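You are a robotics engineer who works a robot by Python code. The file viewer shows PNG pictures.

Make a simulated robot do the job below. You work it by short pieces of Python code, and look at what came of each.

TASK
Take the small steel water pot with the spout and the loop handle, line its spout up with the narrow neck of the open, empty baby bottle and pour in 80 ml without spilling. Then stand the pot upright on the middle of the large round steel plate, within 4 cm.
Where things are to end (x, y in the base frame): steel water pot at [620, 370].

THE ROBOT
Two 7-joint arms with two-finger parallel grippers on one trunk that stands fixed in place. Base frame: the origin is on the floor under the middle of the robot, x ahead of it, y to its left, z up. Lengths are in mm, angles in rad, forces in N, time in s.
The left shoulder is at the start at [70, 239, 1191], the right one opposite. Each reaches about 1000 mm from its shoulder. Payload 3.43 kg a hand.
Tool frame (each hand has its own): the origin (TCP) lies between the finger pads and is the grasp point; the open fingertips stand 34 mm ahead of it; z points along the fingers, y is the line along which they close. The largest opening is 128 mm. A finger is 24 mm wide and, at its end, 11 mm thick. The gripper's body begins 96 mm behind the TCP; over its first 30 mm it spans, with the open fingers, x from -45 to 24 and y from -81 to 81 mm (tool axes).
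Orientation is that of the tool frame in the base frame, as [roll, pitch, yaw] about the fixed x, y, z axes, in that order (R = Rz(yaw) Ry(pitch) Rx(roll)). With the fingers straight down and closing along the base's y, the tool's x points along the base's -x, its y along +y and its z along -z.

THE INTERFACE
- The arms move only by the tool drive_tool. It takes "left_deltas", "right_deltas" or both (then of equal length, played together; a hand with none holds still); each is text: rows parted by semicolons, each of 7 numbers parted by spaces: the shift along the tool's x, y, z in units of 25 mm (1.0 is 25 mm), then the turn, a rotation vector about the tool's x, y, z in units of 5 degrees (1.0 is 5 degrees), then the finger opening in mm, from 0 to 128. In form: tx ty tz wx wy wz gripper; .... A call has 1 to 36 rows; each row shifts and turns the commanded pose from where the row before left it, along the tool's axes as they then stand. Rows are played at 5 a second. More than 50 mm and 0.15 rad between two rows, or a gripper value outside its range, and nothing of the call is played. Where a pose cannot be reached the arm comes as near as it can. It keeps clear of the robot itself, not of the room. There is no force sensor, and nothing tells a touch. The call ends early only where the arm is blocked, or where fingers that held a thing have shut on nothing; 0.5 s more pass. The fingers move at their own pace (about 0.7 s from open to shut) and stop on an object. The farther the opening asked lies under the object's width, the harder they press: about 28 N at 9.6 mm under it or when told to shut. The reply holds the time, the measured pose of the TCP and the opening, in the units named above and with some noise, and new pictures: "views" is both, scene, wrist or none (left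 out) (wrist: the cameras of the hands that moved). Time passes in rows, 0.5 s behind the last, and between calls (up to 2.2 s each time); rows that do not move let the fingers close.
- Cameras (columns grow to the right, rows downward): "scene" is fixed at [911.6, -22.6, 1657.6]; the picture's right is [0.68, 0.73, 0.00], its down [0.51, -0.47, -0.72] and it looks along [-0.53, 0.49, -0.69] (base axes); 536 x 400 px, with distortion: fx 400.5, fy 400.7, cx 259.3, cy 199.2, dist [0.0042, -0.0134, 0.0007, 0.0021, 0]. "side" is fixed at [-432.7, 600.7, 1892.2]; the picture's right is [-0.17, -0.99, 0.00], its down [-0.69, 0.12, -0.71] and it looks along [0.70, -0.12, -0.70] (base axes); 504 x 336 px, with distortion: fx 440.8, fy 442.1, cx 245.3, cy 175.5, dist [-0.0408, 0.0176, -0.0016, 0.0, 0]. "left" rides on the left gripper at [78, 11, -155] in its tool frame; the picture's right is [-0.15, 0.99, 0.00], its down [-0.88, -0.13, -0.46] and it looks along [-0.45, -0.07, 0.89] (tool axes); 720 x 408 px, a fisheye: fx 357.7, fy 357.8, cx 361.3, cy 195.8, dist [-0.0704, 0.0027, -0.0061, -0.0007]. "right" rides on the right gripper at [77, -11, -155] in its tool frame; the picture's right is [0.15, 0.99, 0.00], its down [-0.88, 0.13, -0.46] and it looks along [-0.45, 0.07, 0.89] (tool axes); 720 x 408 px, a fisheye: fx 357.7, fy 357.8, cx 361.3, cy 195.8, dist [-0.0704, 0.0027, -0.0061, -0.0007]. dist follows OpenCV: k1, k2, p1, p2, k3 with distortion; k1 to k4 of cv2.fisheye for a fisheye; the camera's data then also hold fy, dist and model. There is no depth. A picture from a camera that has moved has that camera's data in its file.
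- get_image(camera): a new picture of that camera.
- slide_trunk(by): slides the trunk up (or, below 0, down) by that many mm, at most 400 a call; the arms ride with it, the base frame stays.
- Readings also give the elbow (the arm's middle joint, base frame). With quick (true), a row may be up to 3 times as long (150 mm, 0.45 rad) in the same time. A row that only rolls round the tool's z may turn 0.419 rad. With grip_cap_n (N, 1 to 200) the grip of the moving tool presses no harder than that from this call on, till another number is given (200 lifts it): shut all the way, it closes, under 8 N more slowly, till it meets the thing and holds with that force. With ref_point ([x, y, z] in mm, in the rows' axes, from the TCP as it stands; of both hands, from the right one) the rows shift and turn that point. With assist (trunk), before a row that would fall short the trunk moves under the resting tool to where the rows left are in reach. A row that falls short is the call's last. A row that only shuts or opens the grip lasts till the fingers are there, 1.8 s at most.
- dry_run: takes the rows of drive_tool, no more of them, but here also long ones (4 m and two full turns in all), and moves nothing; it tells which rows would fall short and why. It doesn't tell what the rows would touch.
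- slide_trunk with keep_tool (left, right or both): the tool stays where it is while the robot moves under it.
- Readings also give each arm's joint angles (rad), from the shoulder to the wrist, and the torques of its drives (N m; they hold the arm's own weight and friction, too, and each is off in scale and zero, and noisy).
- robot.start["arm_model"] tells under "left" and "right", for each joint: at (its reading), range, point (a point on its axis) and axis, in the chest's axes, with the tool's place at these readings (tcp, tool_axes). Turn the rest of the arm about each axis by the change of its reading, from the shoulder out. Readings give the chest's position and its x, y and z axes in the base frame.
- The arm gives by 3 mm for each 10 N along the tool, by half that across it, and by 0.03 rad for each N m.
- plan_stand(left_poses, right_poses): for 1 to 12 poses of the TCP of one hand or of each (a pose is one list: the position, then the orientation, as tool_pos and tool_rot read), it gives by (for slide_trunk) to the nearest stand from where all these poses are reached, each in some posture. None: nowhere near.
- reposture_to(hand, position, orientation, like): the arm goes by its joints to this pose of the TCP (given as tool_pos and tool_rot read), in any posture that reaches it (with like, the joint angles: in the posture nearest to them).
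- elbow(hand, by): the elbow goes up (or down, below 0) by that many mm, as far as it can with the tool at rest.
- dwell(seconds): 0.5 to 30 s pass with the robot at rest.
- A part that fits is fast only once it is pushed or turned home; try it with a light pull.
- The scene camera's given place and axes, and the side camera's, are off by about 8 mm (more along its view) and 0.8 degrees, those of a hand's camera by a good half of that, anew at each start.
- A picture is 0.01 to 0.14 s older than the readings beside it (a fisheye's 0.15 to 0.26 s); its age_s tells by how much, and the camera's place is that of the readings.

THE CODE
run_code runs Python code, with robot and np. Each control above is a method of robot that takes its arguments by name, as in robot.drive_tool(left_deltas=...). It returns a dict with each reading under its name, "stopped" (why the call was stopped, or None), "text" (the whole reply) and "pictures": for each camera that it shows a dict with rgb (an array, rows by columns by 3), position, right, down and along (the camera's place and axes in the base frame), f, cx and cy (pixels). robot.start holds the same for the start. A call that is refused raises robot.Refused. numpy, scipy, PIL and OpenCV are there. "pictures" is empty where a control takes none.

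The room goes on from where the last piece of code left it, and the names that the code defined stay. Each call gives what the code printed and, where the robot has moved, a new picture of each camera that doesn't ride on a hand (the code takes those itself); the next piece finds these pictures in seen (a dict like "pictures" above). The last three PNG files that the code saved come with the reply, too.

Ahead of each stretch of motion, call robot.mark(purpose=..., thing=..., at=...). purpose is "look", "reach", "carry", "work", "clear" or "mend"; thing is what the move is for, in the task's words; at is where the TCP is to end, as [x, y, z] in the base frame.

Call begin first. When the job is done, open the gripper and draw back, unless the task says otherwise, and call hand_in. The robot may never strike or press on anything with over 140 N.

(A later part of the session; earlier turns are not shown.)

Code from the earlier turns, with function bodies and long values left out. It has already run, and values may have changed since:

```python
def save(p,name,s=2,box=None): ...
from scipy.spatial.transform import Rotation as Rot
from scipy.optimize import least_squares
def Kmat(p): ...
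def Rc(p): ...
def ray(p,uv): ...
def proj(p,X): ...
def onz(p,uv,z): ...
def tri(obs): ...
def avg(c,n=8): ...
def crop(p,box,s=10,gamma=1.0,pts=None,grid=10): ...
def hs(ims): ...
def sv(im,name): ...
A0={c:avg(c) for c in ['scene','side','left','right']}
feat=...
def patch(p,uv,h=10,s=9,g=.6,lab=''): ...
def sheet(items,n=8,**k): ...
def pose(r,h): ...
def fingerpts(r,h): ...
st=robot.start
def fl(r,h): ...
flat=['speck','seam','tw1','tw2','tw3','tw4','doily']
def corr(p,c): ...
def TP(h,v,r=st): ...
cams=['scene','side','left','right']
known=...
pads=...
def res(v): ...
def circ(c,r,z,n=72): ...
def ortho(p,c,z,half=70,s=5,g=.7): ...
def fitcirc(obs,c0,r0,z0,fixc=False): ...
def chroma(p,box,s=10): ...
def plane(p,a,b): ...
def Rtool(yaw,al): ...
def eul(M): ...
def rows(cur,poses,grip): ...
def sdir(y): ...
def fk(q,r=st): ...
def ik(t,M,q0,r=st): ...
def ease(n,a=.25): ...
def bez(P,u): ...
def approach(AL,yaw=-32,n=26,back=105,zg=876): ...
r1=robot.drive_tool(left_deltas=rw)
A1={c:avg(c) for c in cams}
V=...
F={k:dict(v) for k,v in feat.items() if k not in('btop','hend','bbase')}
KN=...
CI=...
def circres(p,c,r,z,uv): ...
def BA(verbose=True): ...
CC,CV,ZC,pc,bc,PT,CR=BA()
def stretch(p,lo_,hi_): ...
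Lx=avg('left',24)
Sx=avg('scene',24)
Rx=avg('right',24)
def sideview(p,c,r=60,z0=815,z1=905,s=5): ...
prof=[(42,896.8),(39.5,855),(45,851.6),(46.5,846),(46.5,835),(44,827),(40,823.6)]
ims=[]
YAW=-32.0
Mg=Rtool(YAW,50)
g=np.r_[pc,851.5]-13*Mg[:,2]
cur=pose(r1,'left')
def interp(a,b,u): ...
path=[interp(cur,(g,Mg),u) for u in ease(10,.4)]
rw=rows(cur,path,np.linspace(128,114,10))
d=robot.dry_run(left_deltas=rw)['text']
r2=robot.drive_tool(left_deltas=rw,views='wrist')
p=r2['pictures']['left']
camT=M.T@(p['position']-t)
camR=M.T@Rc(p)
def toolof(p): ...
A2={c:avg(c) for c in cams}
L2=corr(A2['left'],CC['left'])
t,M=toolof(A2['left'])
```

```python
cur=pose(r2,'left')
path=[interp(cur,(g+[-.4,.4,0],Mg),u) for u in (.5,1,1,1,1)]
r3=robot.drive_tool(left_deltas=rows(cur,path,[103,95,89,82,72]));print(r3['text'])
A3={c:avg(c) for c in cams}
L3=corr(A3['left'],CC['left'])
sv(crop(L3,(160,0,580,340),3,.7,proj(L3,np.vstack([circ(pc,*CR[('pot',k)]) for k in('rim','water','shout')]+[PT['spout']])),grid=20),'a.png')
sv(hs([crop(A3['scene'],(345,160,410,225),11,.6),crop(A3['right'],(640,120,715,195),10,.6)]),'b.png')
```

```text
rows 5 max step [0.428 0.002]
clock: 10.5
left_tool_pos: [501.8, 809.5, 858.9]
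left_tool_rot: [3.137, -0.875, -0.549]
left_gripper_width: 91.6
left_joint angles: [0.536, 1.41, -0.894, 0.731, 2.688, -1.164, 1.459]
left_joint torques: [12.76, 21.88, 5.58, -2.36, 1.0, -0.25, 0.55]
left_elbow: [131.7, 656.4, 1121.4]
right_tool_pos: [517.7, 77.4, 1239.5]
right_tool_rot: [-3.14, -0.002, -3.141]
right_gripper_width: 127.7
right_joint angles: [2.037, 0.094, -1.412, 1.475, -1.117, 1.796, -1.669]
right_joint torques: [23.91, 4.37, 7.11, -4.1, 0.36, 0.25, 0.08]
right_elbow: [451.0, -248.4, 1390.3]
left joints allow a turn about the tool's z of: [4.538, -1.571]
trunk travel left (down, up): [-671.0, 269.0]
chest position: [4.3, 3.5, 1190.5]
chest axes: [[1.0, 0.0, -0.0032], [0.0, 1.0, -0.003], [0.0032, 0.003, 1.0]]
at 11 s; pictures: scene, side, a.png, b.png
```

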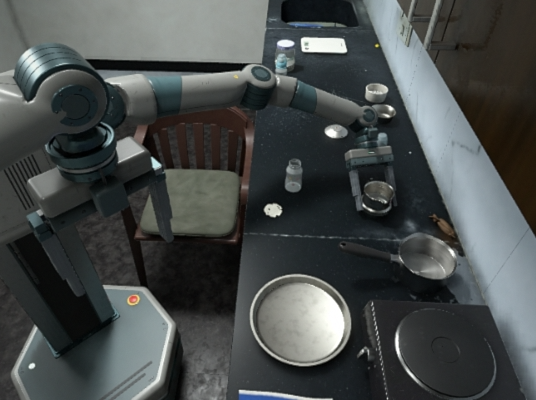

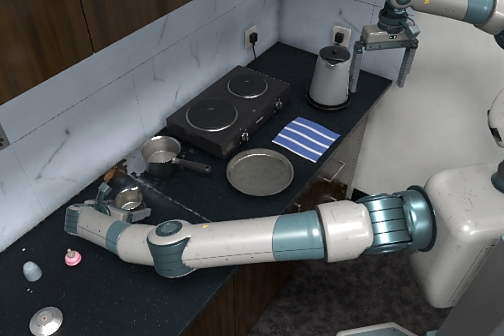

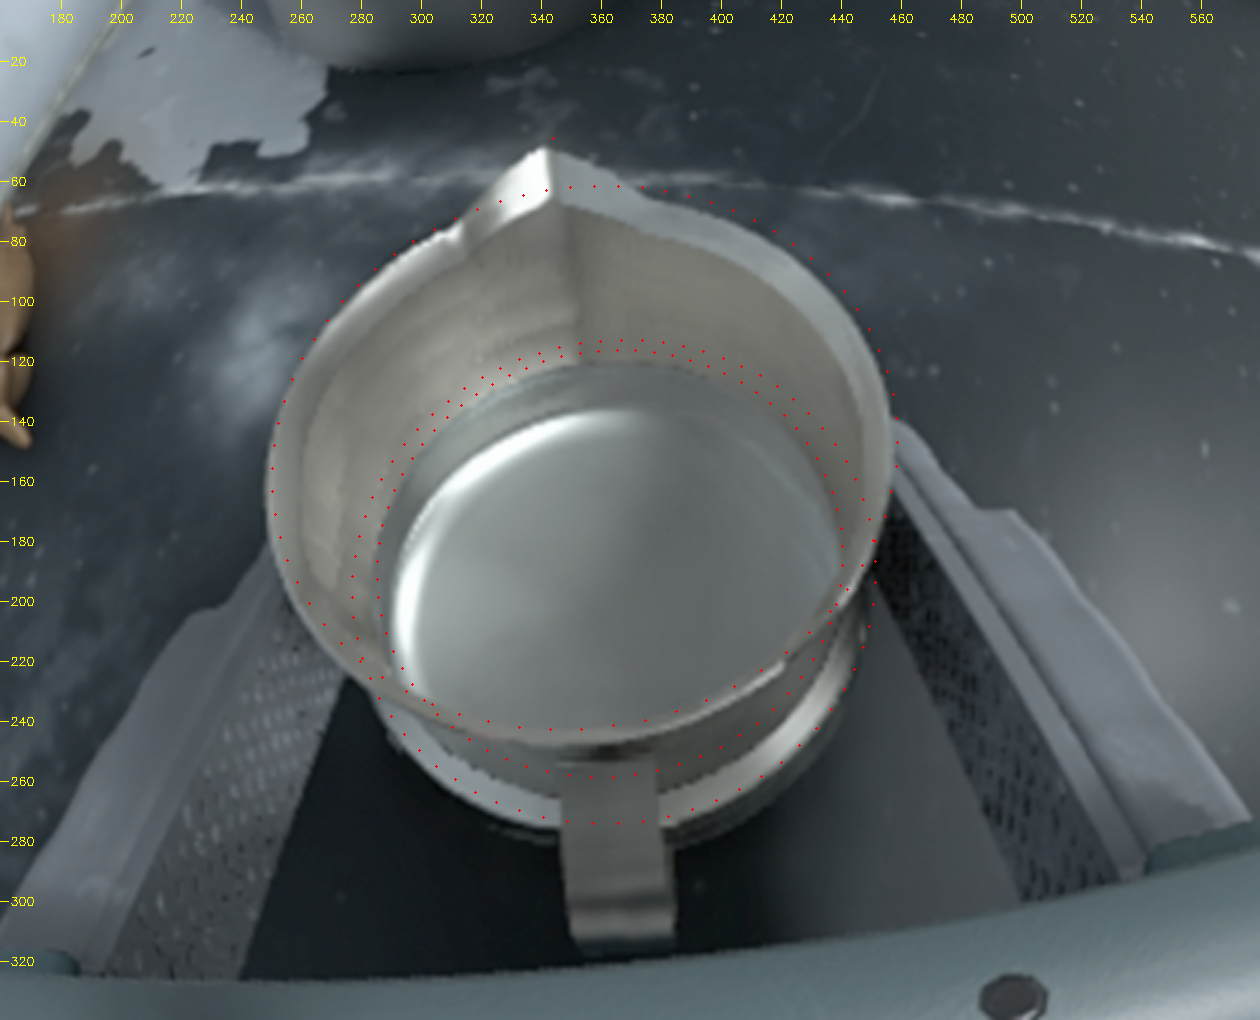

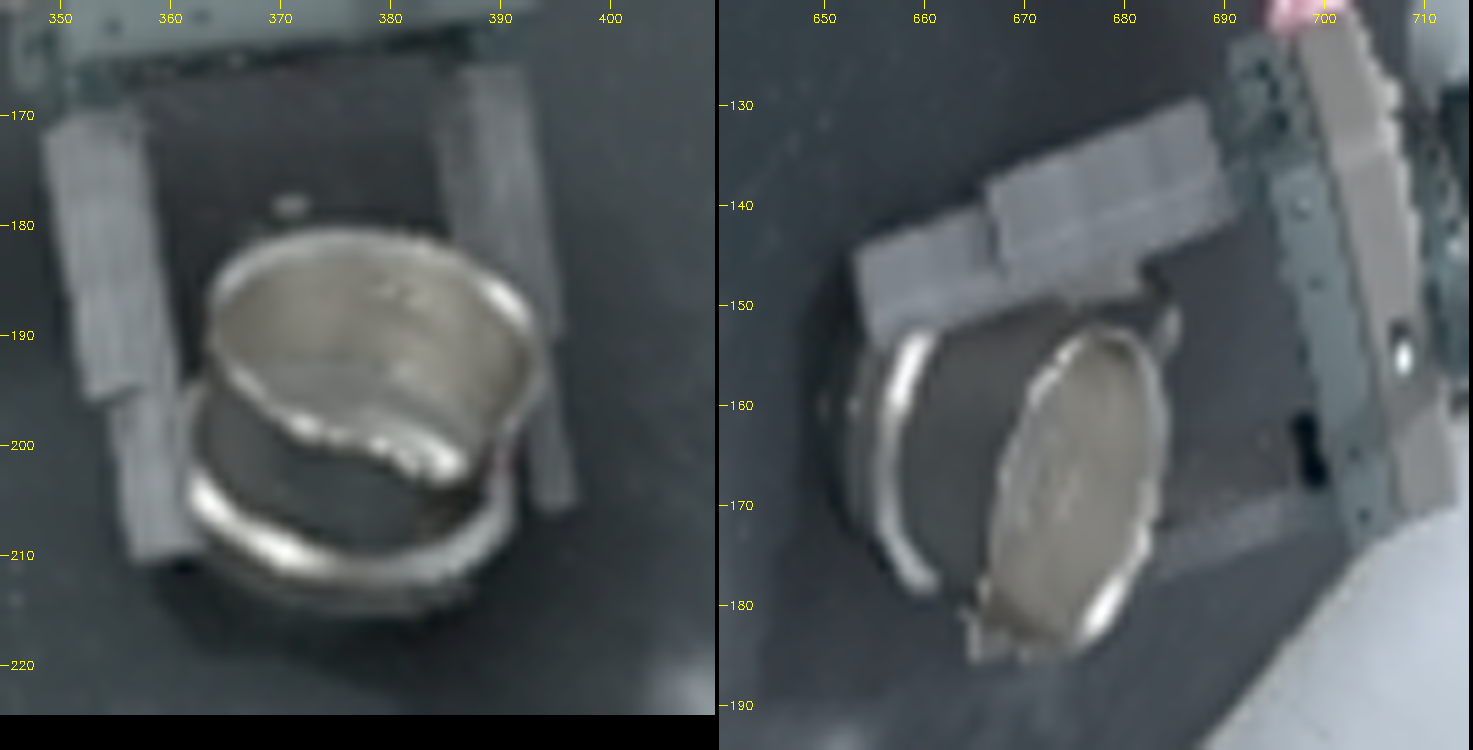

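```python
sv(crop(L2,(240,35,470,260),5,.6),'a.png')
sv(chroma(L2,(240,35,470,260),5),'b.png')
def voxels(prof,d=.7):
    h=np.arange(prof[0][1]+d/2,prof[-1][1],d);x=np.arange(-50+d/2,50,d)
    rr=np.interp(h,[p[1] for p in prof],[p[0] for p in prof])
    X,H=np.meshgrid(x,h);W=2*np.sqrt(np.maximum(rr[:,None]**2-X**2,0))*d*d/1000
    return X,H,W
def held(vx,th,lip):
    X,H,W=vx;a=np.radians(th);w=-(X-lip[0])*np.sin(a)+(H-lip[1])*np.cos(a)
    return (W*np.clip(.5-w/.7,0,1)).sum()
vx=voxels([(36,1.5),(45,11),(45,27.5),(38.6,31),(38.6,70),(41.5,73)])
print('V0',held(vx,0,(0,33.2)))
for th in range(26,72,2): print(th,[round(held(vx,th,l),1) for l in((52.5,73.5),(41.5,73),(38.6,70),(44,70))])
```

```text
V0 183.7165029897991
26 [np.float64(252.2), np.float64(275.3), np.float64(267.8), np.float64(255.4)]
28 [np.float64(240.1), np.float64(266.7), np.float64(259.6), np.float64(245.3)]
30 [np.float64(227.0), np.float64(256.9), np.float64(250.2), np.float64(234.3)]
32 [np.float64(213.1), np.float64(246.2), np.float64(240.1), np.float64(222.6)]
34 [np.float64(198.2), np.float64(234.7), np.float64(229.3), np.float64(210.1)]
36 [np.float64(183.0), np.float64(222.4), np.float64(217.7), np.float64(197.0)]
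38 [np.float64(167.6), np.float64(209.4), np.float64(205.6), np.float64(183.7)]
40 [np.float64(152.3), np.float64(196.2), np.float64(193.3), np.float64(170.3)]
42 [np.float64(137.4), np.float64(182.7), np.float64(180.8), np.float64(156.9)]
44 [np.float64(123.3), np.float64(169.3), np.float64(168.3), np.float64(143.9)]
46 [np.float64(110.1), np.float64(156.1), np.float64(156.1), np.float64(131.6)]
48 [np.float64(97.9), np.float64(143.5), np.float64(144.4), np.float64(119.9)]
50 [np.float64(86.5), np.float64(131.5), np.float64(133.3), np.float64(108.9)]
52 [np.float64(76.0), np.float64(120.1), np.float64(122.7), np.float64(98.6)]
54 [np.float64(66.3), np.float64(109.3), np.float64(112.6), np.float64(88.9)]
56 [np.float64(57.4), np.float64(99.1), np.float64(103.1), np.float64(79.9)]
58 [np.float64(49.2), np.float64(89.5), np.float64(94.1), np.float64(71.3)]
60 [np.float64(41.8), np.float64(80.4), np.float64(85.5), np.float64(63.4)]
62 [np.float64(35.0), np.float64(71.8), np.float64(77.4), np.float64(55.9)]
64 [np.float64(28.8), np.float64(63.8), np.float64(69.8), np.float64(48.9)]
66 [np.float64(23.3), np.float64(56.2), np.float64(62.5), np.float64(42.4)]
68 [np.float64(18.4), np.float64(49.1), np.float64(55.6), np.float64(36.4)]
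70 [np.float64(14.1), np.float64(42.4), np.float64(49.1), np.float64(30.8)]
at 11 s; pictures: a.png, b.png
```

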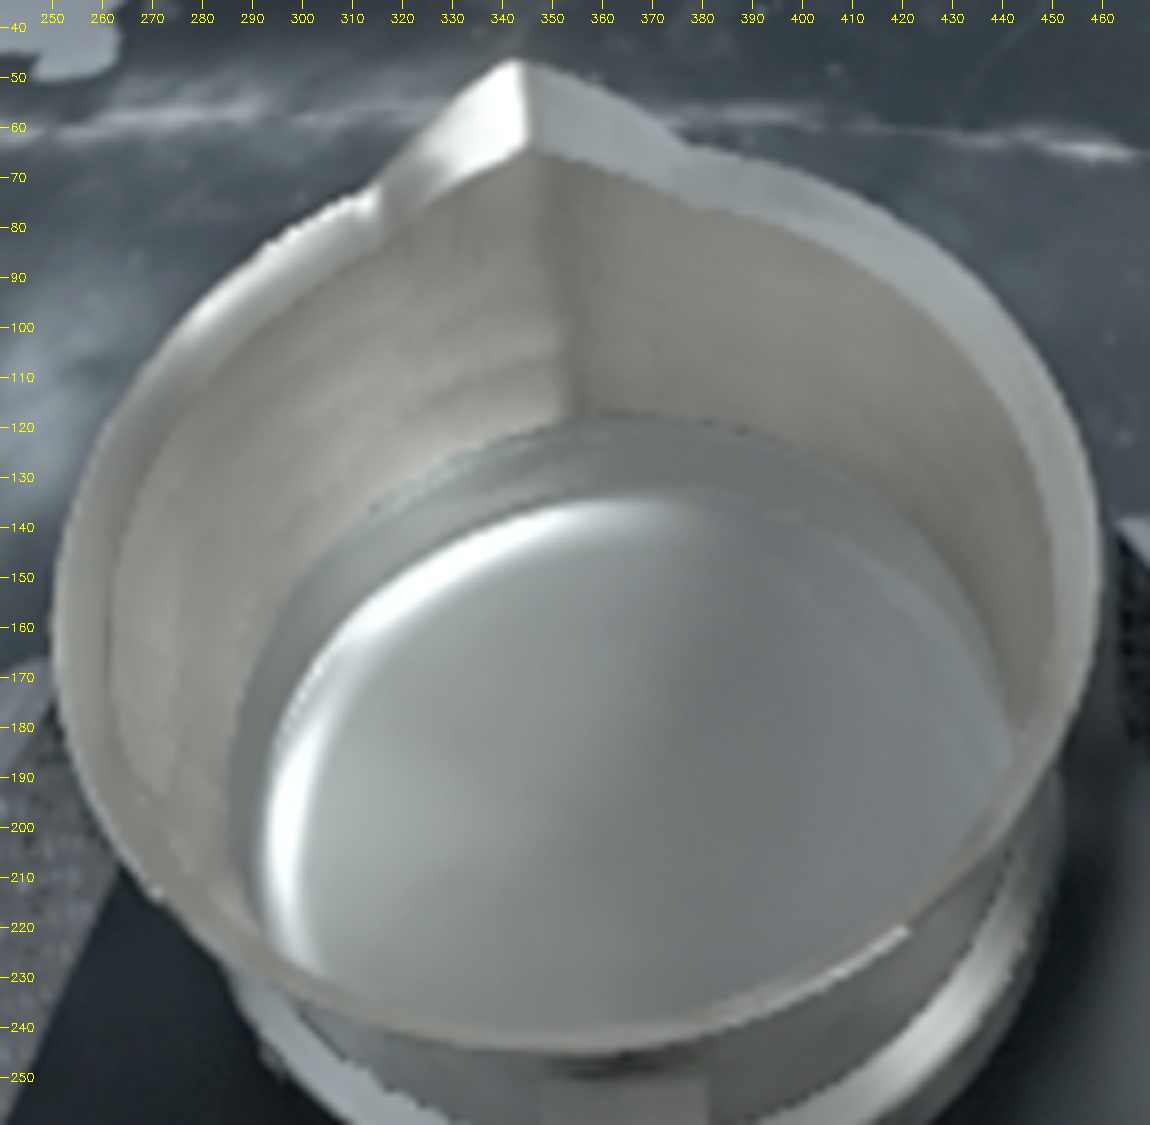

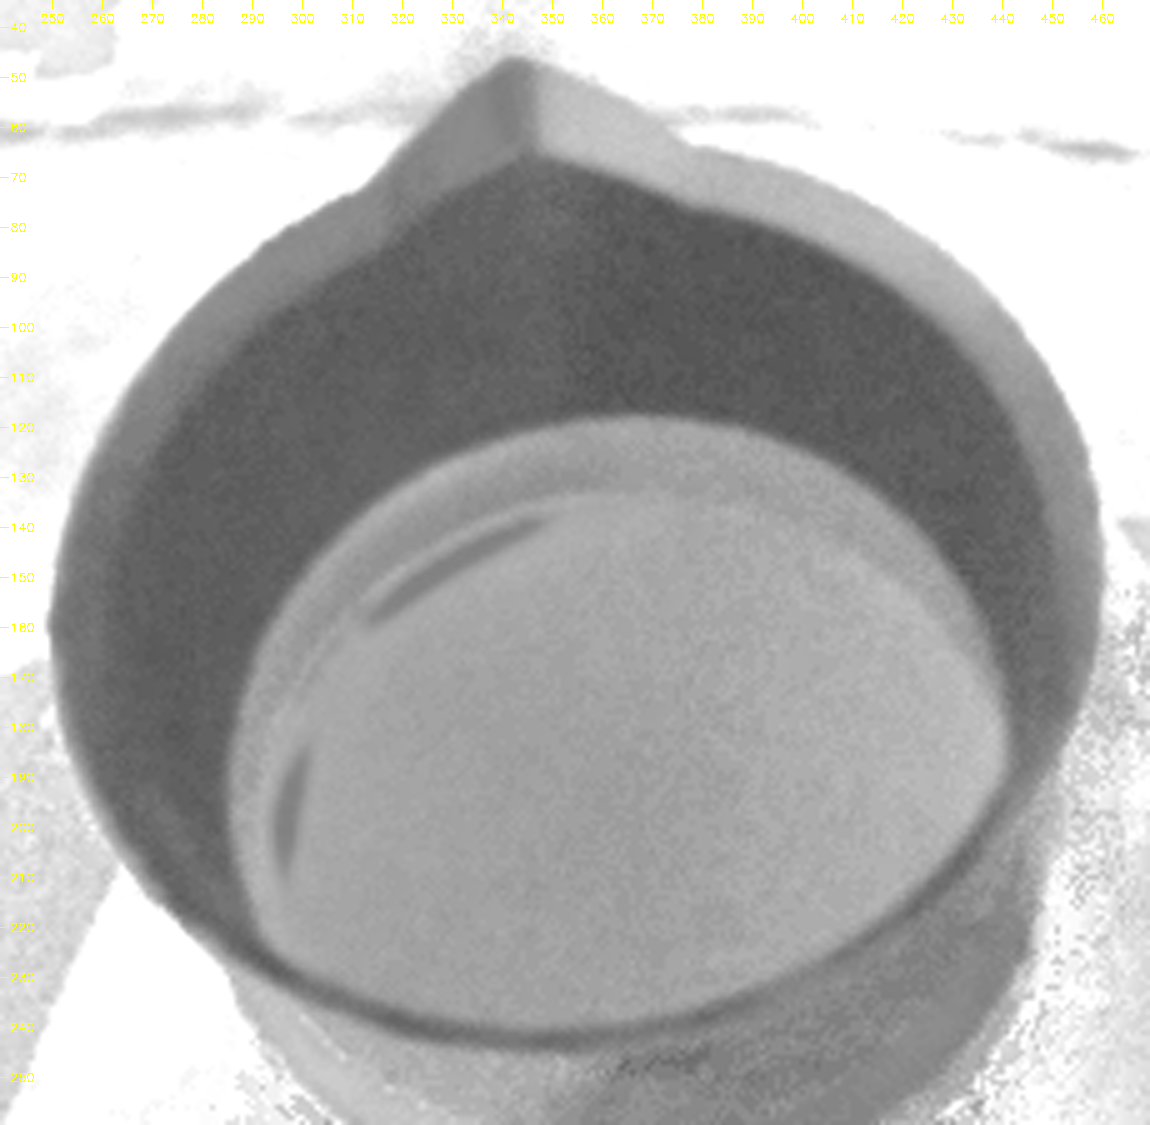

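```python
V['L2']=(A2['left'],'left')
F['spout']['L2']=(343.3,46.3)
def addc(name,view,pts):
    for k in CI:
        if k[:2]==name: CI[k][view]=pts
addc(('pot','rim'),'L2',[(250.3,160),(253,138),(261,118),(275,99),(295,81.5),(390,66),(412,74),(432,88),(448,108),(457,130),(459.6,150),(457,173),(444,200),(420,222.5),(390,238),(355,244.3),(320,241.5),(295,232),(262,202),(253,181)])
addc(('pot','flare'),'L2',[(261.5,160),(264,140),(272,121),(286,103),(305,88.5),(390,77.5),(410,85),(428,98),(441,115),(448,133),(450.3,152)])
addc(('pot','water'),'L2',[(285.5,195),(287,176),(293,158),(305,141.5),(322,129),(340,121.5),(368,117.6),(392,120.5),(412,130),(427,144),(437,162),(441,180)])
CC,CV,ZC,pc,bc,PT,CR=BA()
d=PT['spout'][:2]-pc;print(np.linalg.norm(d),np.degrees(np.arctan2(d[1],d[0])))
print('flare at spout',tri([(CV['L1'],(351.7,77.3)),(CV['L2'],(345.5,63.8))]))
t,M=pose(r3,'left')
def Rpot(yaw,th): return Rot.from_euler('ZY',[yaw,th],degrees=True).as_matrix()
potT=M.T@(np.r_[pc+[0,.8],ZC]-t);potR=M.T@Rpot(-32,0);print(potT)
LIP=np.array([np.linalg.norm(d),0,PT['spout'][2]-ZC]);print(LIP)
def tool_from_pot(o,Rp):
    M=Rp@potR.T;return o-M@potT,M
def pot_from_tool(t,M): return t+M@potT,M@potR
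def lippose(yaw,th,back,up,side=0):
    Rp=Rpot(yaw,th);l=np.r_[bc,ZB]-back*sdir(yaw)+side*sdir(yaw+90)+[0,0,up]
    return l-Rp@LIP,Rp
ZB=CR[('bot','rim')][1]
pp=np.vstack([circ((0,0),r,h,48) for r,h in[(37,0),(46.5,11),(46.5,20),(46.5,28),(40,32),(40,40),(40,48),(40,56),(40,63),(40,69),(42,73)]]+[[[40+4.5*u,0,35+34*u] for u in np.linspace(0,1,18)],[[44.5+8*u,0,69+4*u] for u in np.linspace(0,1,9)]])
hp=np.array([[x,sy*y,z] for x in(-12,12) for sy in(-1,1) for y,z in[(57,34),(57,10),(63,-5),(65,-30),(66,-60),(66,-96)]]+[[x,y,z] for x in(-45,24) for y in(-81,-40,0,40,81) for z in(-96,-126,-160)])
def clear(t,M):
    o,Rp=pot_from_tool(t,M);X=np.vstack([o+pp@Rp.T,t+hp@M.T])
    r=np.hypot(*(X[:,:2]-bc).T);zs=np.arange(ZC,ZB+.6,.5);rs=np.interp(zs,[ZC,900,911,ZB],[25.5,25.5,17.3,17])
    return np.hypot(np.maximum(r[:,None]-rs,0),X[:,2:3]-zs).min()
def carry(PY,n=24):
    o0,Rp0=pot_from_tool(*pose(r3,'left'));c0=o0+Rp0@[0,0,30]
    o1,Rp1=lippose(PY,22,18,25);c1=o1+Rp1@[0,0,30]
    out=[]
    for u in ease(n,.3):
        c=bez([c0,c0+[0,0,110],c0+[-110,0,120],c1-50*sdir(PY)+[10,45,25],c1],u)
        w=np.clip((u-.15)/.85,0,1);w=w*w*(3-2*w)
        Rp=Rpot(-32+(PY+32)*w,22*np.clip((u-.45)/.55,0,1)**1.5);out.append(tool_from_pot(c-Rp@[0,0,30],Rp))
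    return out
for PY in(-35,-48):
    path=carry(PY);q=np.array(r3['left_joint angles'])
    more=[tool_from_pot(*lippose(PY,th,5,11)) for th in(30,38,46,54,60)]
    for t,M in path+more:
        q,e_=ik(t,M,q,r3);print(t.round(),q.round(2),round(e_,1),round(clear(t,M),1))
    print(robot.dry_run(left_deltas=rows(pose(r3,'left'),path+more,72))['text'])
```

```text
speck [ 425.6 1124.3  823.3] [-0.3  0.   0.   0.3  0.1  0.4 -0.  -0. ]
seam [326.4 451.3 823.1] [-0.3  0.4 -0.1 -0.7 -0.2 -0.3  0.3  0.1 -0.1  0.2]
hole [580.7 554.  918.6] [ 0.  -0.4  0.1  0.2 -0.4 -0.3]
teat [367.3 974.  867.7] [-0.2 -0.  -0.2 -0.1 -0.1 -0.1 -0.2  0.2]
tw1 [640.9 169.7 823.1] [-0.  -0.1 -0.1 -0.  -0.7  0.1  0.3  0.2]
tw2 [778.2 300.6 823.9] [-0.4  0.2 -0.5  0.1  0.2  0.2]
tw3 [906.2 163.6 825.3] [-0.1  0.1 -0.   0. ]
tw4 [767.1  34.2 825.1] [0.3 0.  0.1 0.1]
doily [314.1 574.8 824. ] [-0.2  0.2  0.3 -0.1  0.1 -0.5 -0.7  0.2]
spout [553.7 775.3 897.7] [ 0.5 -0.3  0.6  0.4 -0.  -0.2 -0.2 -0.2  0.1  0.1]
hend [457.9 834.6 890.6] [-0.1 -0.3  0.3 -1.  -0.2  1.3  0.   0.1  0.3  0.6]
('pot', 'rim') r 42.0 z 896.4 h 73.2 rms 0.59
('pot', 'flare') r 38.6 z 893.0 h 69.8 rms 0.65
('pot', 'water') r 38.7 z 856.8 h 33.6 rms 0.42
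('pot', 'shin') r 39.5 z 854.5 h 31.3 rms 0.25
('pot', 'shout') r 44.9 z 851.1 h 27.9 rms 0.45
('pot', 'bot') r 46.0 z 834.2 h 11.0 rms 0.70
('pot', 'hl') r 38.4 z 838.9 h 15.7 rms 0.66
('bot', 'rim') r 16.0 z 925.9 h 102.7 rms 0.30
('bot', 'neck') r 16.7 z 911.1 h 87.9 rms 0.21
('bot', 'sh') r 25.2 z 899.1 h 75.9 rms 0.40
('bot', 'base') r 24.7 z 826.8 h 3.6 rms 0.28
159.4269988085908 299 [823.207  32.559  30.228 509.056 803.323 282.293 690.92 ] [1.472 1.44  1.32  0.809 0.605 0.837 0.743]
[0.1 1.3 0.2 1.3 0.2 1.4 0.2 1.5 0.2 1.4 0.4 1.7 0.6 1.8 0.2 1.3 0.4 1.4 0.4 1.5 0.4 1.5]
scene [  2.817 -10.323  -2.382] [ 0.238 -0.399 -0.511]
side [-3.411 -0.815  1.062] [-0.492  0.13   0.151]
left [-0.677 -2.683  7.707] [-0.05   0.547 -0.538]
right [ 1.575 -1.675 -0.196] [ 0.336  0.064 -0.376]
52.73281099465379 -32.105221196819116
flare at spout (array([544.052, 780.966, 896.649]), [array([-0.2,  0.1]), array([ 0.3, -0.1])])
[-21.63    0.664  29.787]
[52.733  0.    74.481]
[502. 810. 860.] [ 0.56  1.39 -0.9   0.69  2.66 -1.18  1.46] 0.0 110.0
[502. 810. 864.] [ 0.56  1.4  -0.9   0.7   2.66 -1.18  1.47] 0.0 110.3
[501. 810. 873.] [ 0.56  1.41 -0.9   0.73  2.66 -1.18  1.48] 0.0 111.0
[499. 810. 885.] [ 0.56  1.44 -0.89  0.76  2.67 -1.17  1.5 ] 0.0 110.4
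[494. 810. 900.] [ 0.55  1.48 -0.9   0.8   2.69 -1.17  1.51] 0.0 110.1
[485. 810. 915.] [ 0.53  1.53 -0.91  0.85  2.73 -1.15  1.51] 0.0 109.9
[472. 810. 929.] [ 0.5   1.58 -0.94  0.9   2.8  -1.14  1.49] 0.0 107.0
[455. 810. 940.] [ 0.58  1.64 -1.07  0.95  2.86 -1.13  1.46] 0.1 103.9
[435. 810. 948.] [ 0.82  1.68 -1.3   1.    2.86 -1.14  1.46] 0.1 102.5
[412. 809. 955.] [ 0.94  1.73 -1.43  1.04  2.86 -1.14  1.45] 0.1 96.6
[387. 809. 959.] [ 1.02  1.78 -1.51  1.08  2.86 -1.15  1.43] 0.0 81.2
[361. 808. 962.] [ 1.05  1.83 -1.56  1.13  2.86 -1.16  1.41] 0.0 67.9
[334. 806. 963.] [ 1.04  1.88 -1.58  1.17  2.86 -1.16  1.39] 0.0 50.6
[307. 803. 962.] [ 1.04  1.93 -1.6   1.22  2.85 -1.15  1.38] 0.0 39.3
[281. 800. 961.] [ 1.02  1.98 -1.61  1.26  2.83 -1.14  1.37] 0.0 32.8
[257. 795. 959.] [ 1.01  2.02 -1.62  1.31  2.81 -1.13  1.36] 0.0 35.7
[237. 788. 955.] [ 0.99  2.06 -1.63  1.37  2.78 -1.1   1.36] 0.0 38.7
[221. 780. 952.] [ 0.96  2.1  -1.63  1.43  2.75 -1.06  1.37] 0.0 37.5
[211. 770. 948.] [ 0.93  2.13 -1.62  1.5   2.71 -1.01  1.39] 0.0 35.8
[207. 761. 944.] [ 0.89  2.15 -1.61  1.56  2.68 -0.96  1.42] 0.0 31.9
[206. 753. 941.] [ 0.86  2.16 -1.59  1.6   2.66 -0.92  1.45] 0.0 26.7
[208. 747. 939.] [ 0.83  2.16 -1.58  1.64  2.64 -0.89  1.47] 0.0 22.0
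[209. 744. 938.] [ 0.82  2.17 -1.57  1.65  2.63 -0.88  1.48] 0.0 19.3
[209. 743. 938.] [ 0.82  2.17 -1.57  1.66  2.63 -0.87  1.49] 0.0 18.7
[219. 736. 934.] [ 0.64  2.17 -1.45  1.73  2.51 -0.78  1.64] 0.0 4.5
[219. 736. 944.] [ 0.47  2.2  -1.33  1.79  2.42 -0.74  1.78] 0.0 6.7
[221. 735. 954.] [ 0.29  2.24 -1.21  1.83  2.33 -0.71  1.92] 0.0 8.9
[223. 733. 964.] [ 0.11  2.29 -1.1   1.87  2.25 -0.69  2.05] 0.0 10.0
[226. 731. 971.] [-0.02  2.33 -1.02  1.9   2.21 -0.69  2.15] 0.0 10.1
rows 29 max step [27.067  0.14 ]
every row is in reach
[502. 810. 860.] [ 0.56  1.39 -0.9   0.69  2.66 -1.18  1.46] 0.0 110.0
[502. 810. 864.] [ 0.56  1.4  -0.9   0.7   2.66 -1.18  1.47] 0.0 110.3
[501. 810. 873.] [ 0.56  1.41 -0.9   0.73  2.66 -1.18  1.48] 0.0 111.0
[499. 810. 885.] [ 0.56  1.44 -0.89  0.76  2.67 -1.17  1.5 ] 0.0 110.4
[494. 810. 900.] [ 0.55  1.48 -0.9   0.8   2.69 -1.17  1.51] 0.0 110.2
[485. 810. 915.] [ 0.53  1.52 -0.91  0.85  2.73 -1.16  1.51] 0.0 110.3
[473. 810. 929.] [ 0.51  1.57 -0.93  0.89  2.79 -1.15  1.49] 0.0 108.4
[456. 811. 940.] [ 0.49  1.62 -0.97  0.92  2.85 -1.16  1.46] 0.0 107.0
[437. 812. 948.] [ 0.71  1.66 -1.2   0.95  2.86 -1.18  1.44] 0.2 108.0
[415. 813. 955.] [ 0.86  1.69 -1.35  0.96  2.86 -1.22  1.42] 0.1 102.2
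[392. 814. 959.] [ 0.95  1.72 -1.45  0.98  2.86 -1.25  1.39] 0.0 88.3
[367. 815. 962.] [ 0.98  1.76 -1.49  0.99  2.86 -1.29  1.35] 0.0 74.3
[342. 815. 963.] [ 0.98  1.79 -1.51  1.01  2.86 -1.31  1.32] 0.0 61.1
[317. 814. 962.] [ 0.97  1.83 -1.53  1.03  2.84 -1.33  1.28] 0.0 50.5
[292. 812. 961.] [ 0.96  1.87 -1.55  1.07  2.82 -1.34  1.25] 0.0 44.9
[270. 809. 959.] [ 0.95  1.9  -1.56  1.11  2.8  -1.33  1.23] 0.0 47.5
[251. 804. 955.] [ 0.94  1.94 -1.57  1.16  2.76 -1.3   1.21] 0.0 47.2
[236. 796. 952.] [ 0.92  1.98 -1.57  1.23  2.73 -1.26  1.21] 0.0 44.2
[226. 787. 948.] [ 0.9   2.01 -1.56  1.31  2.69 -1.21  1.23] 0.0 40.4
[222. 777. 944.] [ 0.87  2.04 -1.55  1.38  2.65 -1.16  1.25] 0.0 34.5
[221. 769. 941.] [ 0.85  2.06 -1.53  1.44  2.62 -1.11  1.28] 0.0 28.0
[222. 762. 939.] [ 0.83  2.07 -1.52  1.48  2.6  -1.08  1.3 ] 0.0 22.5
[223. 759. 938.] [ 0.82  2.07 -1.52  1.5   2.59 -1.06  1.32] 0.0 19.3
[223. 758. 938.] [ 0.82  2.07 -1.51  1.5   2.59 -1.06  1.32] 0.0 18.7
[231. 749. 934.] [ 0.69  2.09 -1.41  1.62  2.46 -0.95  1.47] 0.0 4.5
[231. 749. 944.] [ 0.55  2.13 -1.3   1.69  2.33 -0.89  1.62] 0.0 6.7
[232. 748. 954.] [ 0.41  2.17 -1.19  1.77  2.21 -0.85  1.77] 0.0 8.9
[234. 745. 964.] [ 0.26  2.21 -1.09  1.83  2.09 -0.82  1.93] 0.0 10.0
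[236. 743. 971.] [ 0.15  2.25 -1.01  1.88  2.01 -0.81  2.06] 0.0 10.1
rows 29 max step [25.335  0.14 ]
every row is in reach
at 11 s; pictures: scene, side
```

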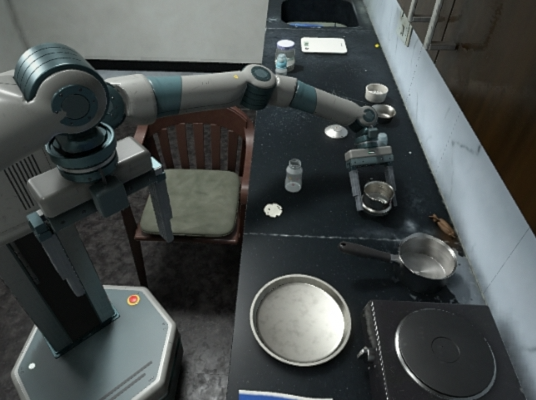

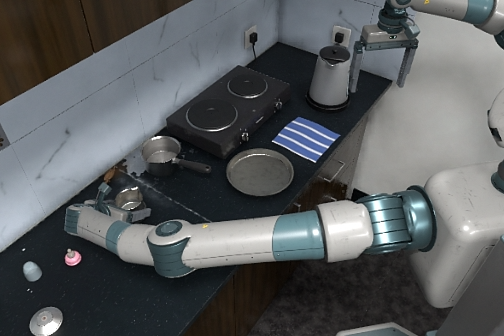

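```python
PY=-45
def carry(PY,n=25):
    o0,Rp0=pot_from_tool(*pose(r3,'left'));c0=o0+Rp0@[0,0,30]
    o1,Rp1=lippose(PY,24,17,24);c1=o1+Rp1@[0,0,30]
    out=[]
    for u in ease(n,.3):
        c=bez([c0,c0+[0,0,95],c0+[-110,0,105],c1-45*sdir(PY)+[10,35,22],c1],u)
        w=np.clip((u-.15)/.85,0,1);w=w*w*(3-2*w)
        Rp=Rpot(-32+(PY+32)*w,24*np.clip((u-.25)/.75,0,1)**1.6);out.append(tool_from_pot(c-Rp@[0,0,30],Rp))
    return out
path=carry(PY);print(min(clear(*p) for p in path))
rw=rows(pose(r3,'left'),path,72)
d=robot.dry_run(left_deltas=rw)['text'];print(d);assert 'every row' in d
robot.mark(purpose='carry',thing='steel water pot',at=path[-1][0].tolist())
r4=robot.drive_tool(left_deltas=rw,views='wrist');print(r4['text'])
print(pose(r4,'left')[0]-path[-1][0],Rot.from_matrix(path[-1][1].T@pose(r4,'left')[1]).as_rotvec())
A4={c:avg(c,16) for c in cams}
def model(r):
    o,Rp=pot_from_tool(*pose(r,'left'))
    return np.vstack([o+np.vstack([circ((0,0),42,73.2),LIP])@Rp.T,circ(bc,16,ZB,36)])
def show(A,r):
    Cn={c:corr(A[c],CC[c]) for c in cams};m=model(r)
    sv(crop(Cn['left'],(220,0,500,300),4,.7,proj(Cn['left'],m),grid=20),'a.png')
    sv(hs([crop(Cn['scene'],(270,125,320,200),11,.6),crop(Cn['side'],(140,225,190,300),11,.8),crop(Cn['right'],(640,25,700,100),10,.6)]),'b.png')
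    return Cn
C4=show(A4,r4)
```

```text
18.94769814241072
rows 25 max step [24.576  0.043]
every row is in reach
clock: 16.2
left_tool_pos: [218.2, 753.2, 940.4]
left_tool_rot: [3.141, -0.453, -0.783]
left_gripper_width: 91.6
left_joint angles: [1.0, 2.11, -1.546, 1.573, 2.393, -1.08, 1.513]
left_joint torques: [-7.59, 12.33, 7.62, -3.53, 0.62, -0.15, 0.56]
left_elbow: [-91.3, 623.1, 1296.9]
right_tool_pos: [517.8, 77.5, 1239.4]
right_tool_rot: [-3.14, -0.002, 3.141]
right_gripper_width: 127.7
right_joint angles: [2.035, 0.093, -1.414, 1.471, -1.119, 1.796, -1.672]
right_joint torques: [23.77, 4.24, 6.99, -4.18, 0.38, 0.25, 0.11]
right_elbow: [452.5, -246.0, 1390.1]
left joints allow a turn about the tool's z of: [4.712, -1.745]
trunk travel left (down, up): [-671.0, 269.0]
chest position: [3.5, 3.6, 1191.3]
chest axes: [[1.0, 0.0, -0.0023], [0.0, 1.0, -0.0029], [0.0023, 0.0029, 1.0]]
[-1.542 -1.282  0.852] [-0.002 -0.003  0.004]
at 16 s; pictures: scene, side, a.png, b.png
```

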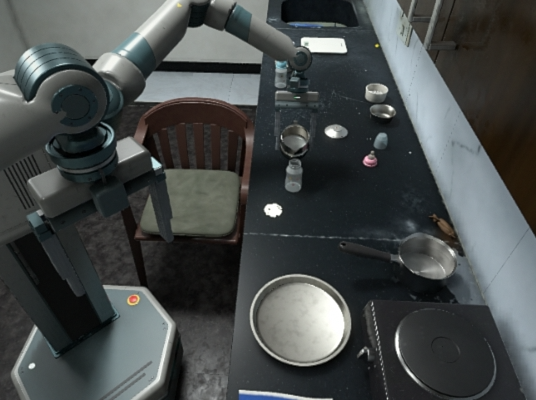

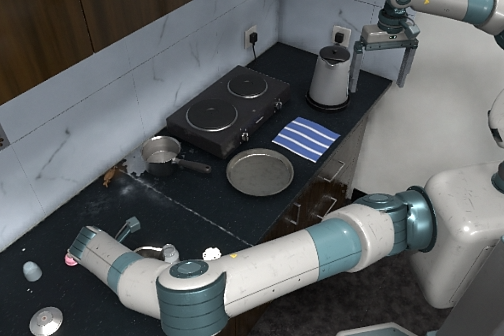

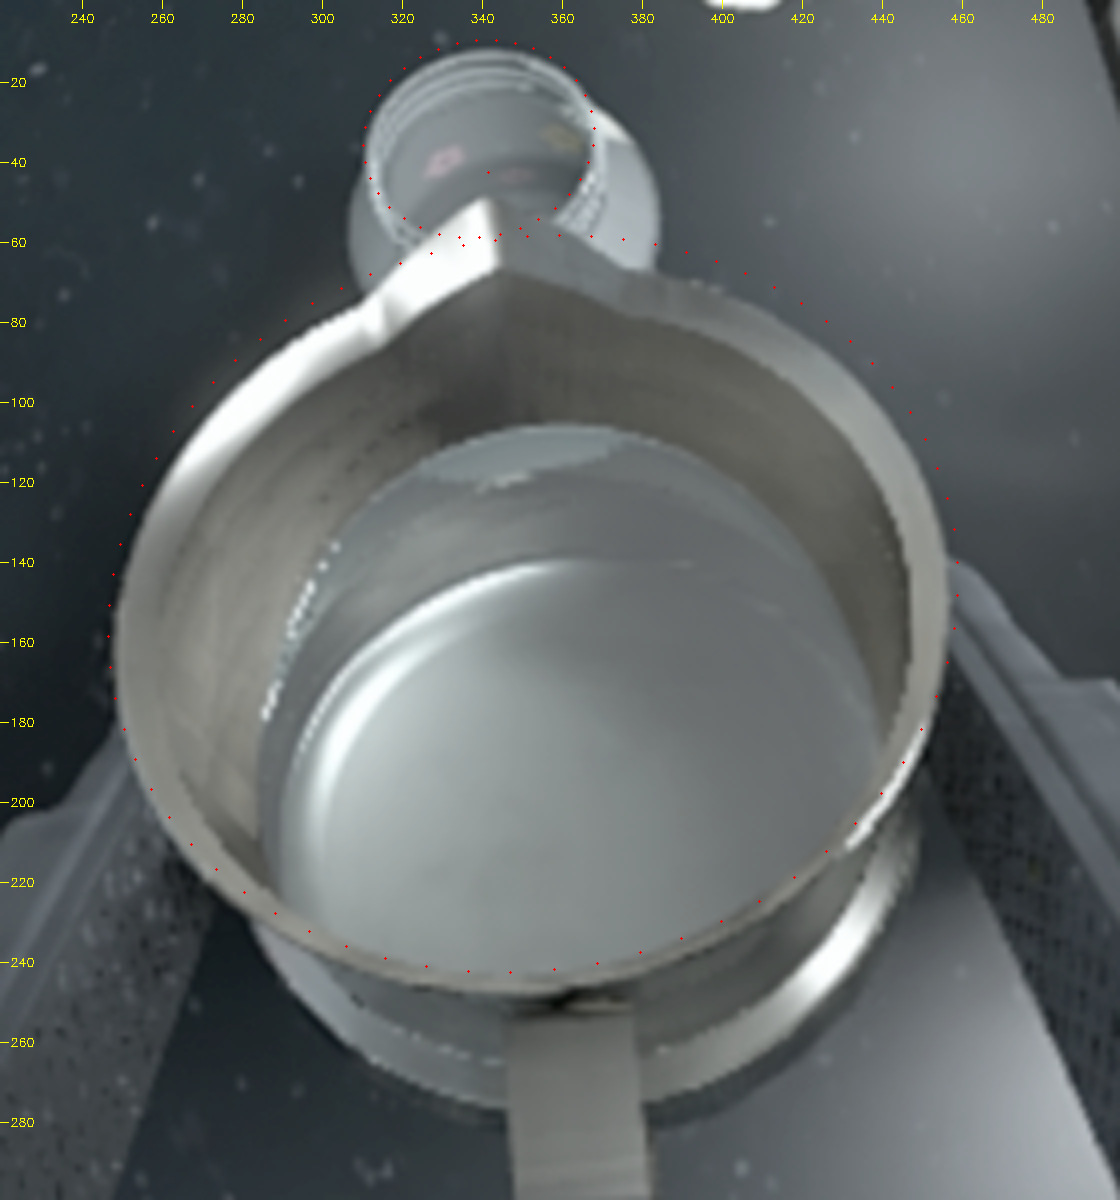

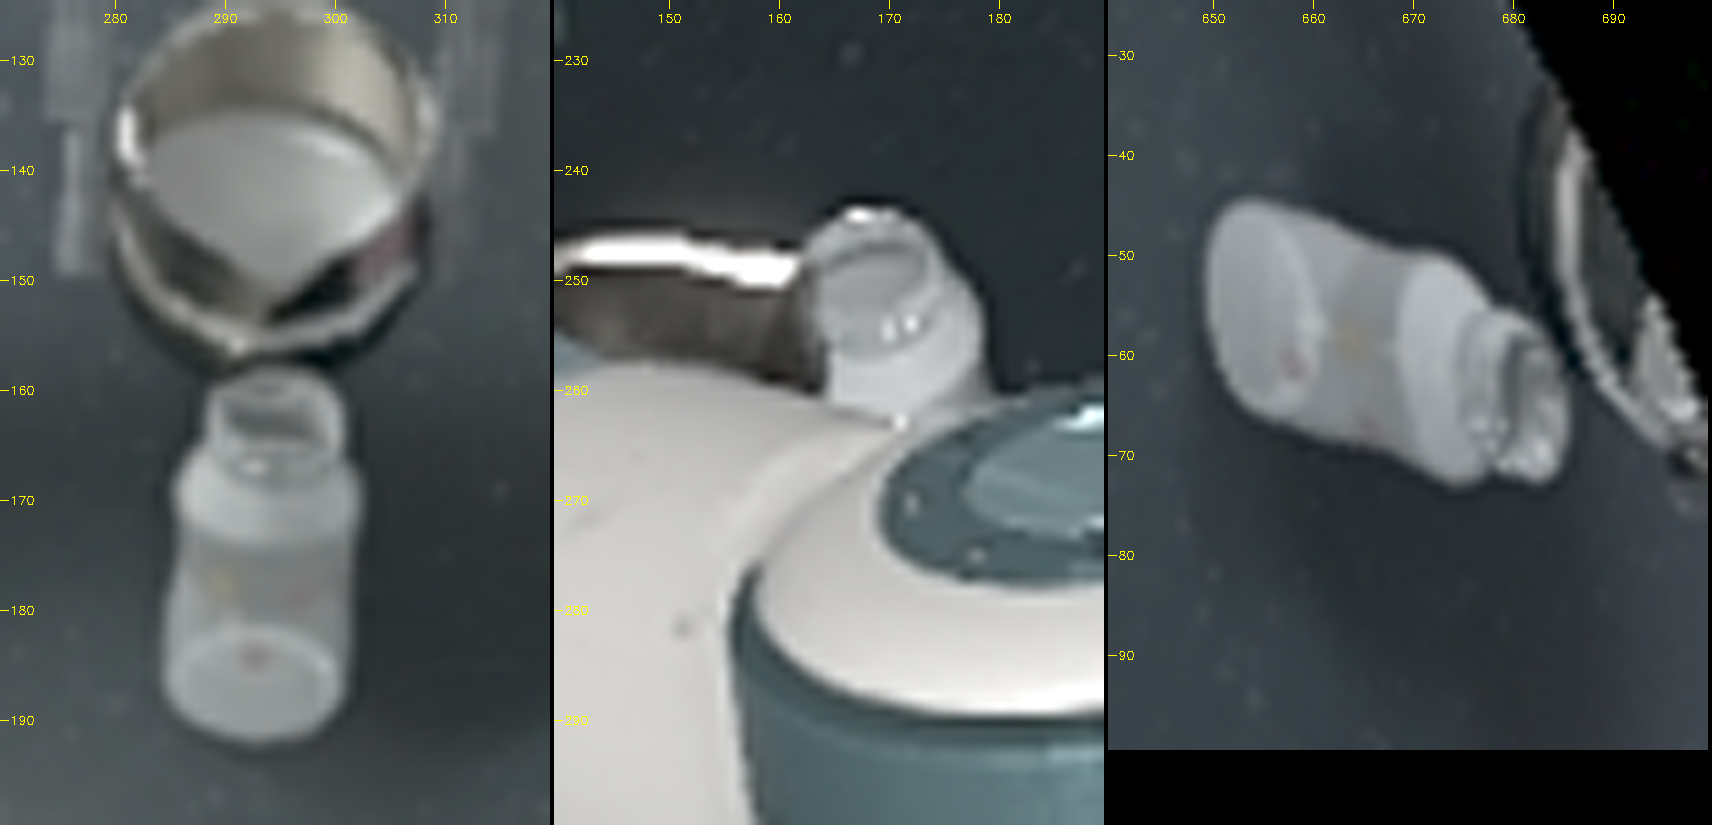

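```python
sv(crop(C4['left'],(295,0,395,90),12,.7),'a.png')
sv(chroma(C4['left'],(240,35,470,285),5),'b.png')
sv(crop(C4['left'],(240,35,470,320),4,.6),'c.png')
```

```text
at 16 s; pictures: a.png, b.png, c.png
```

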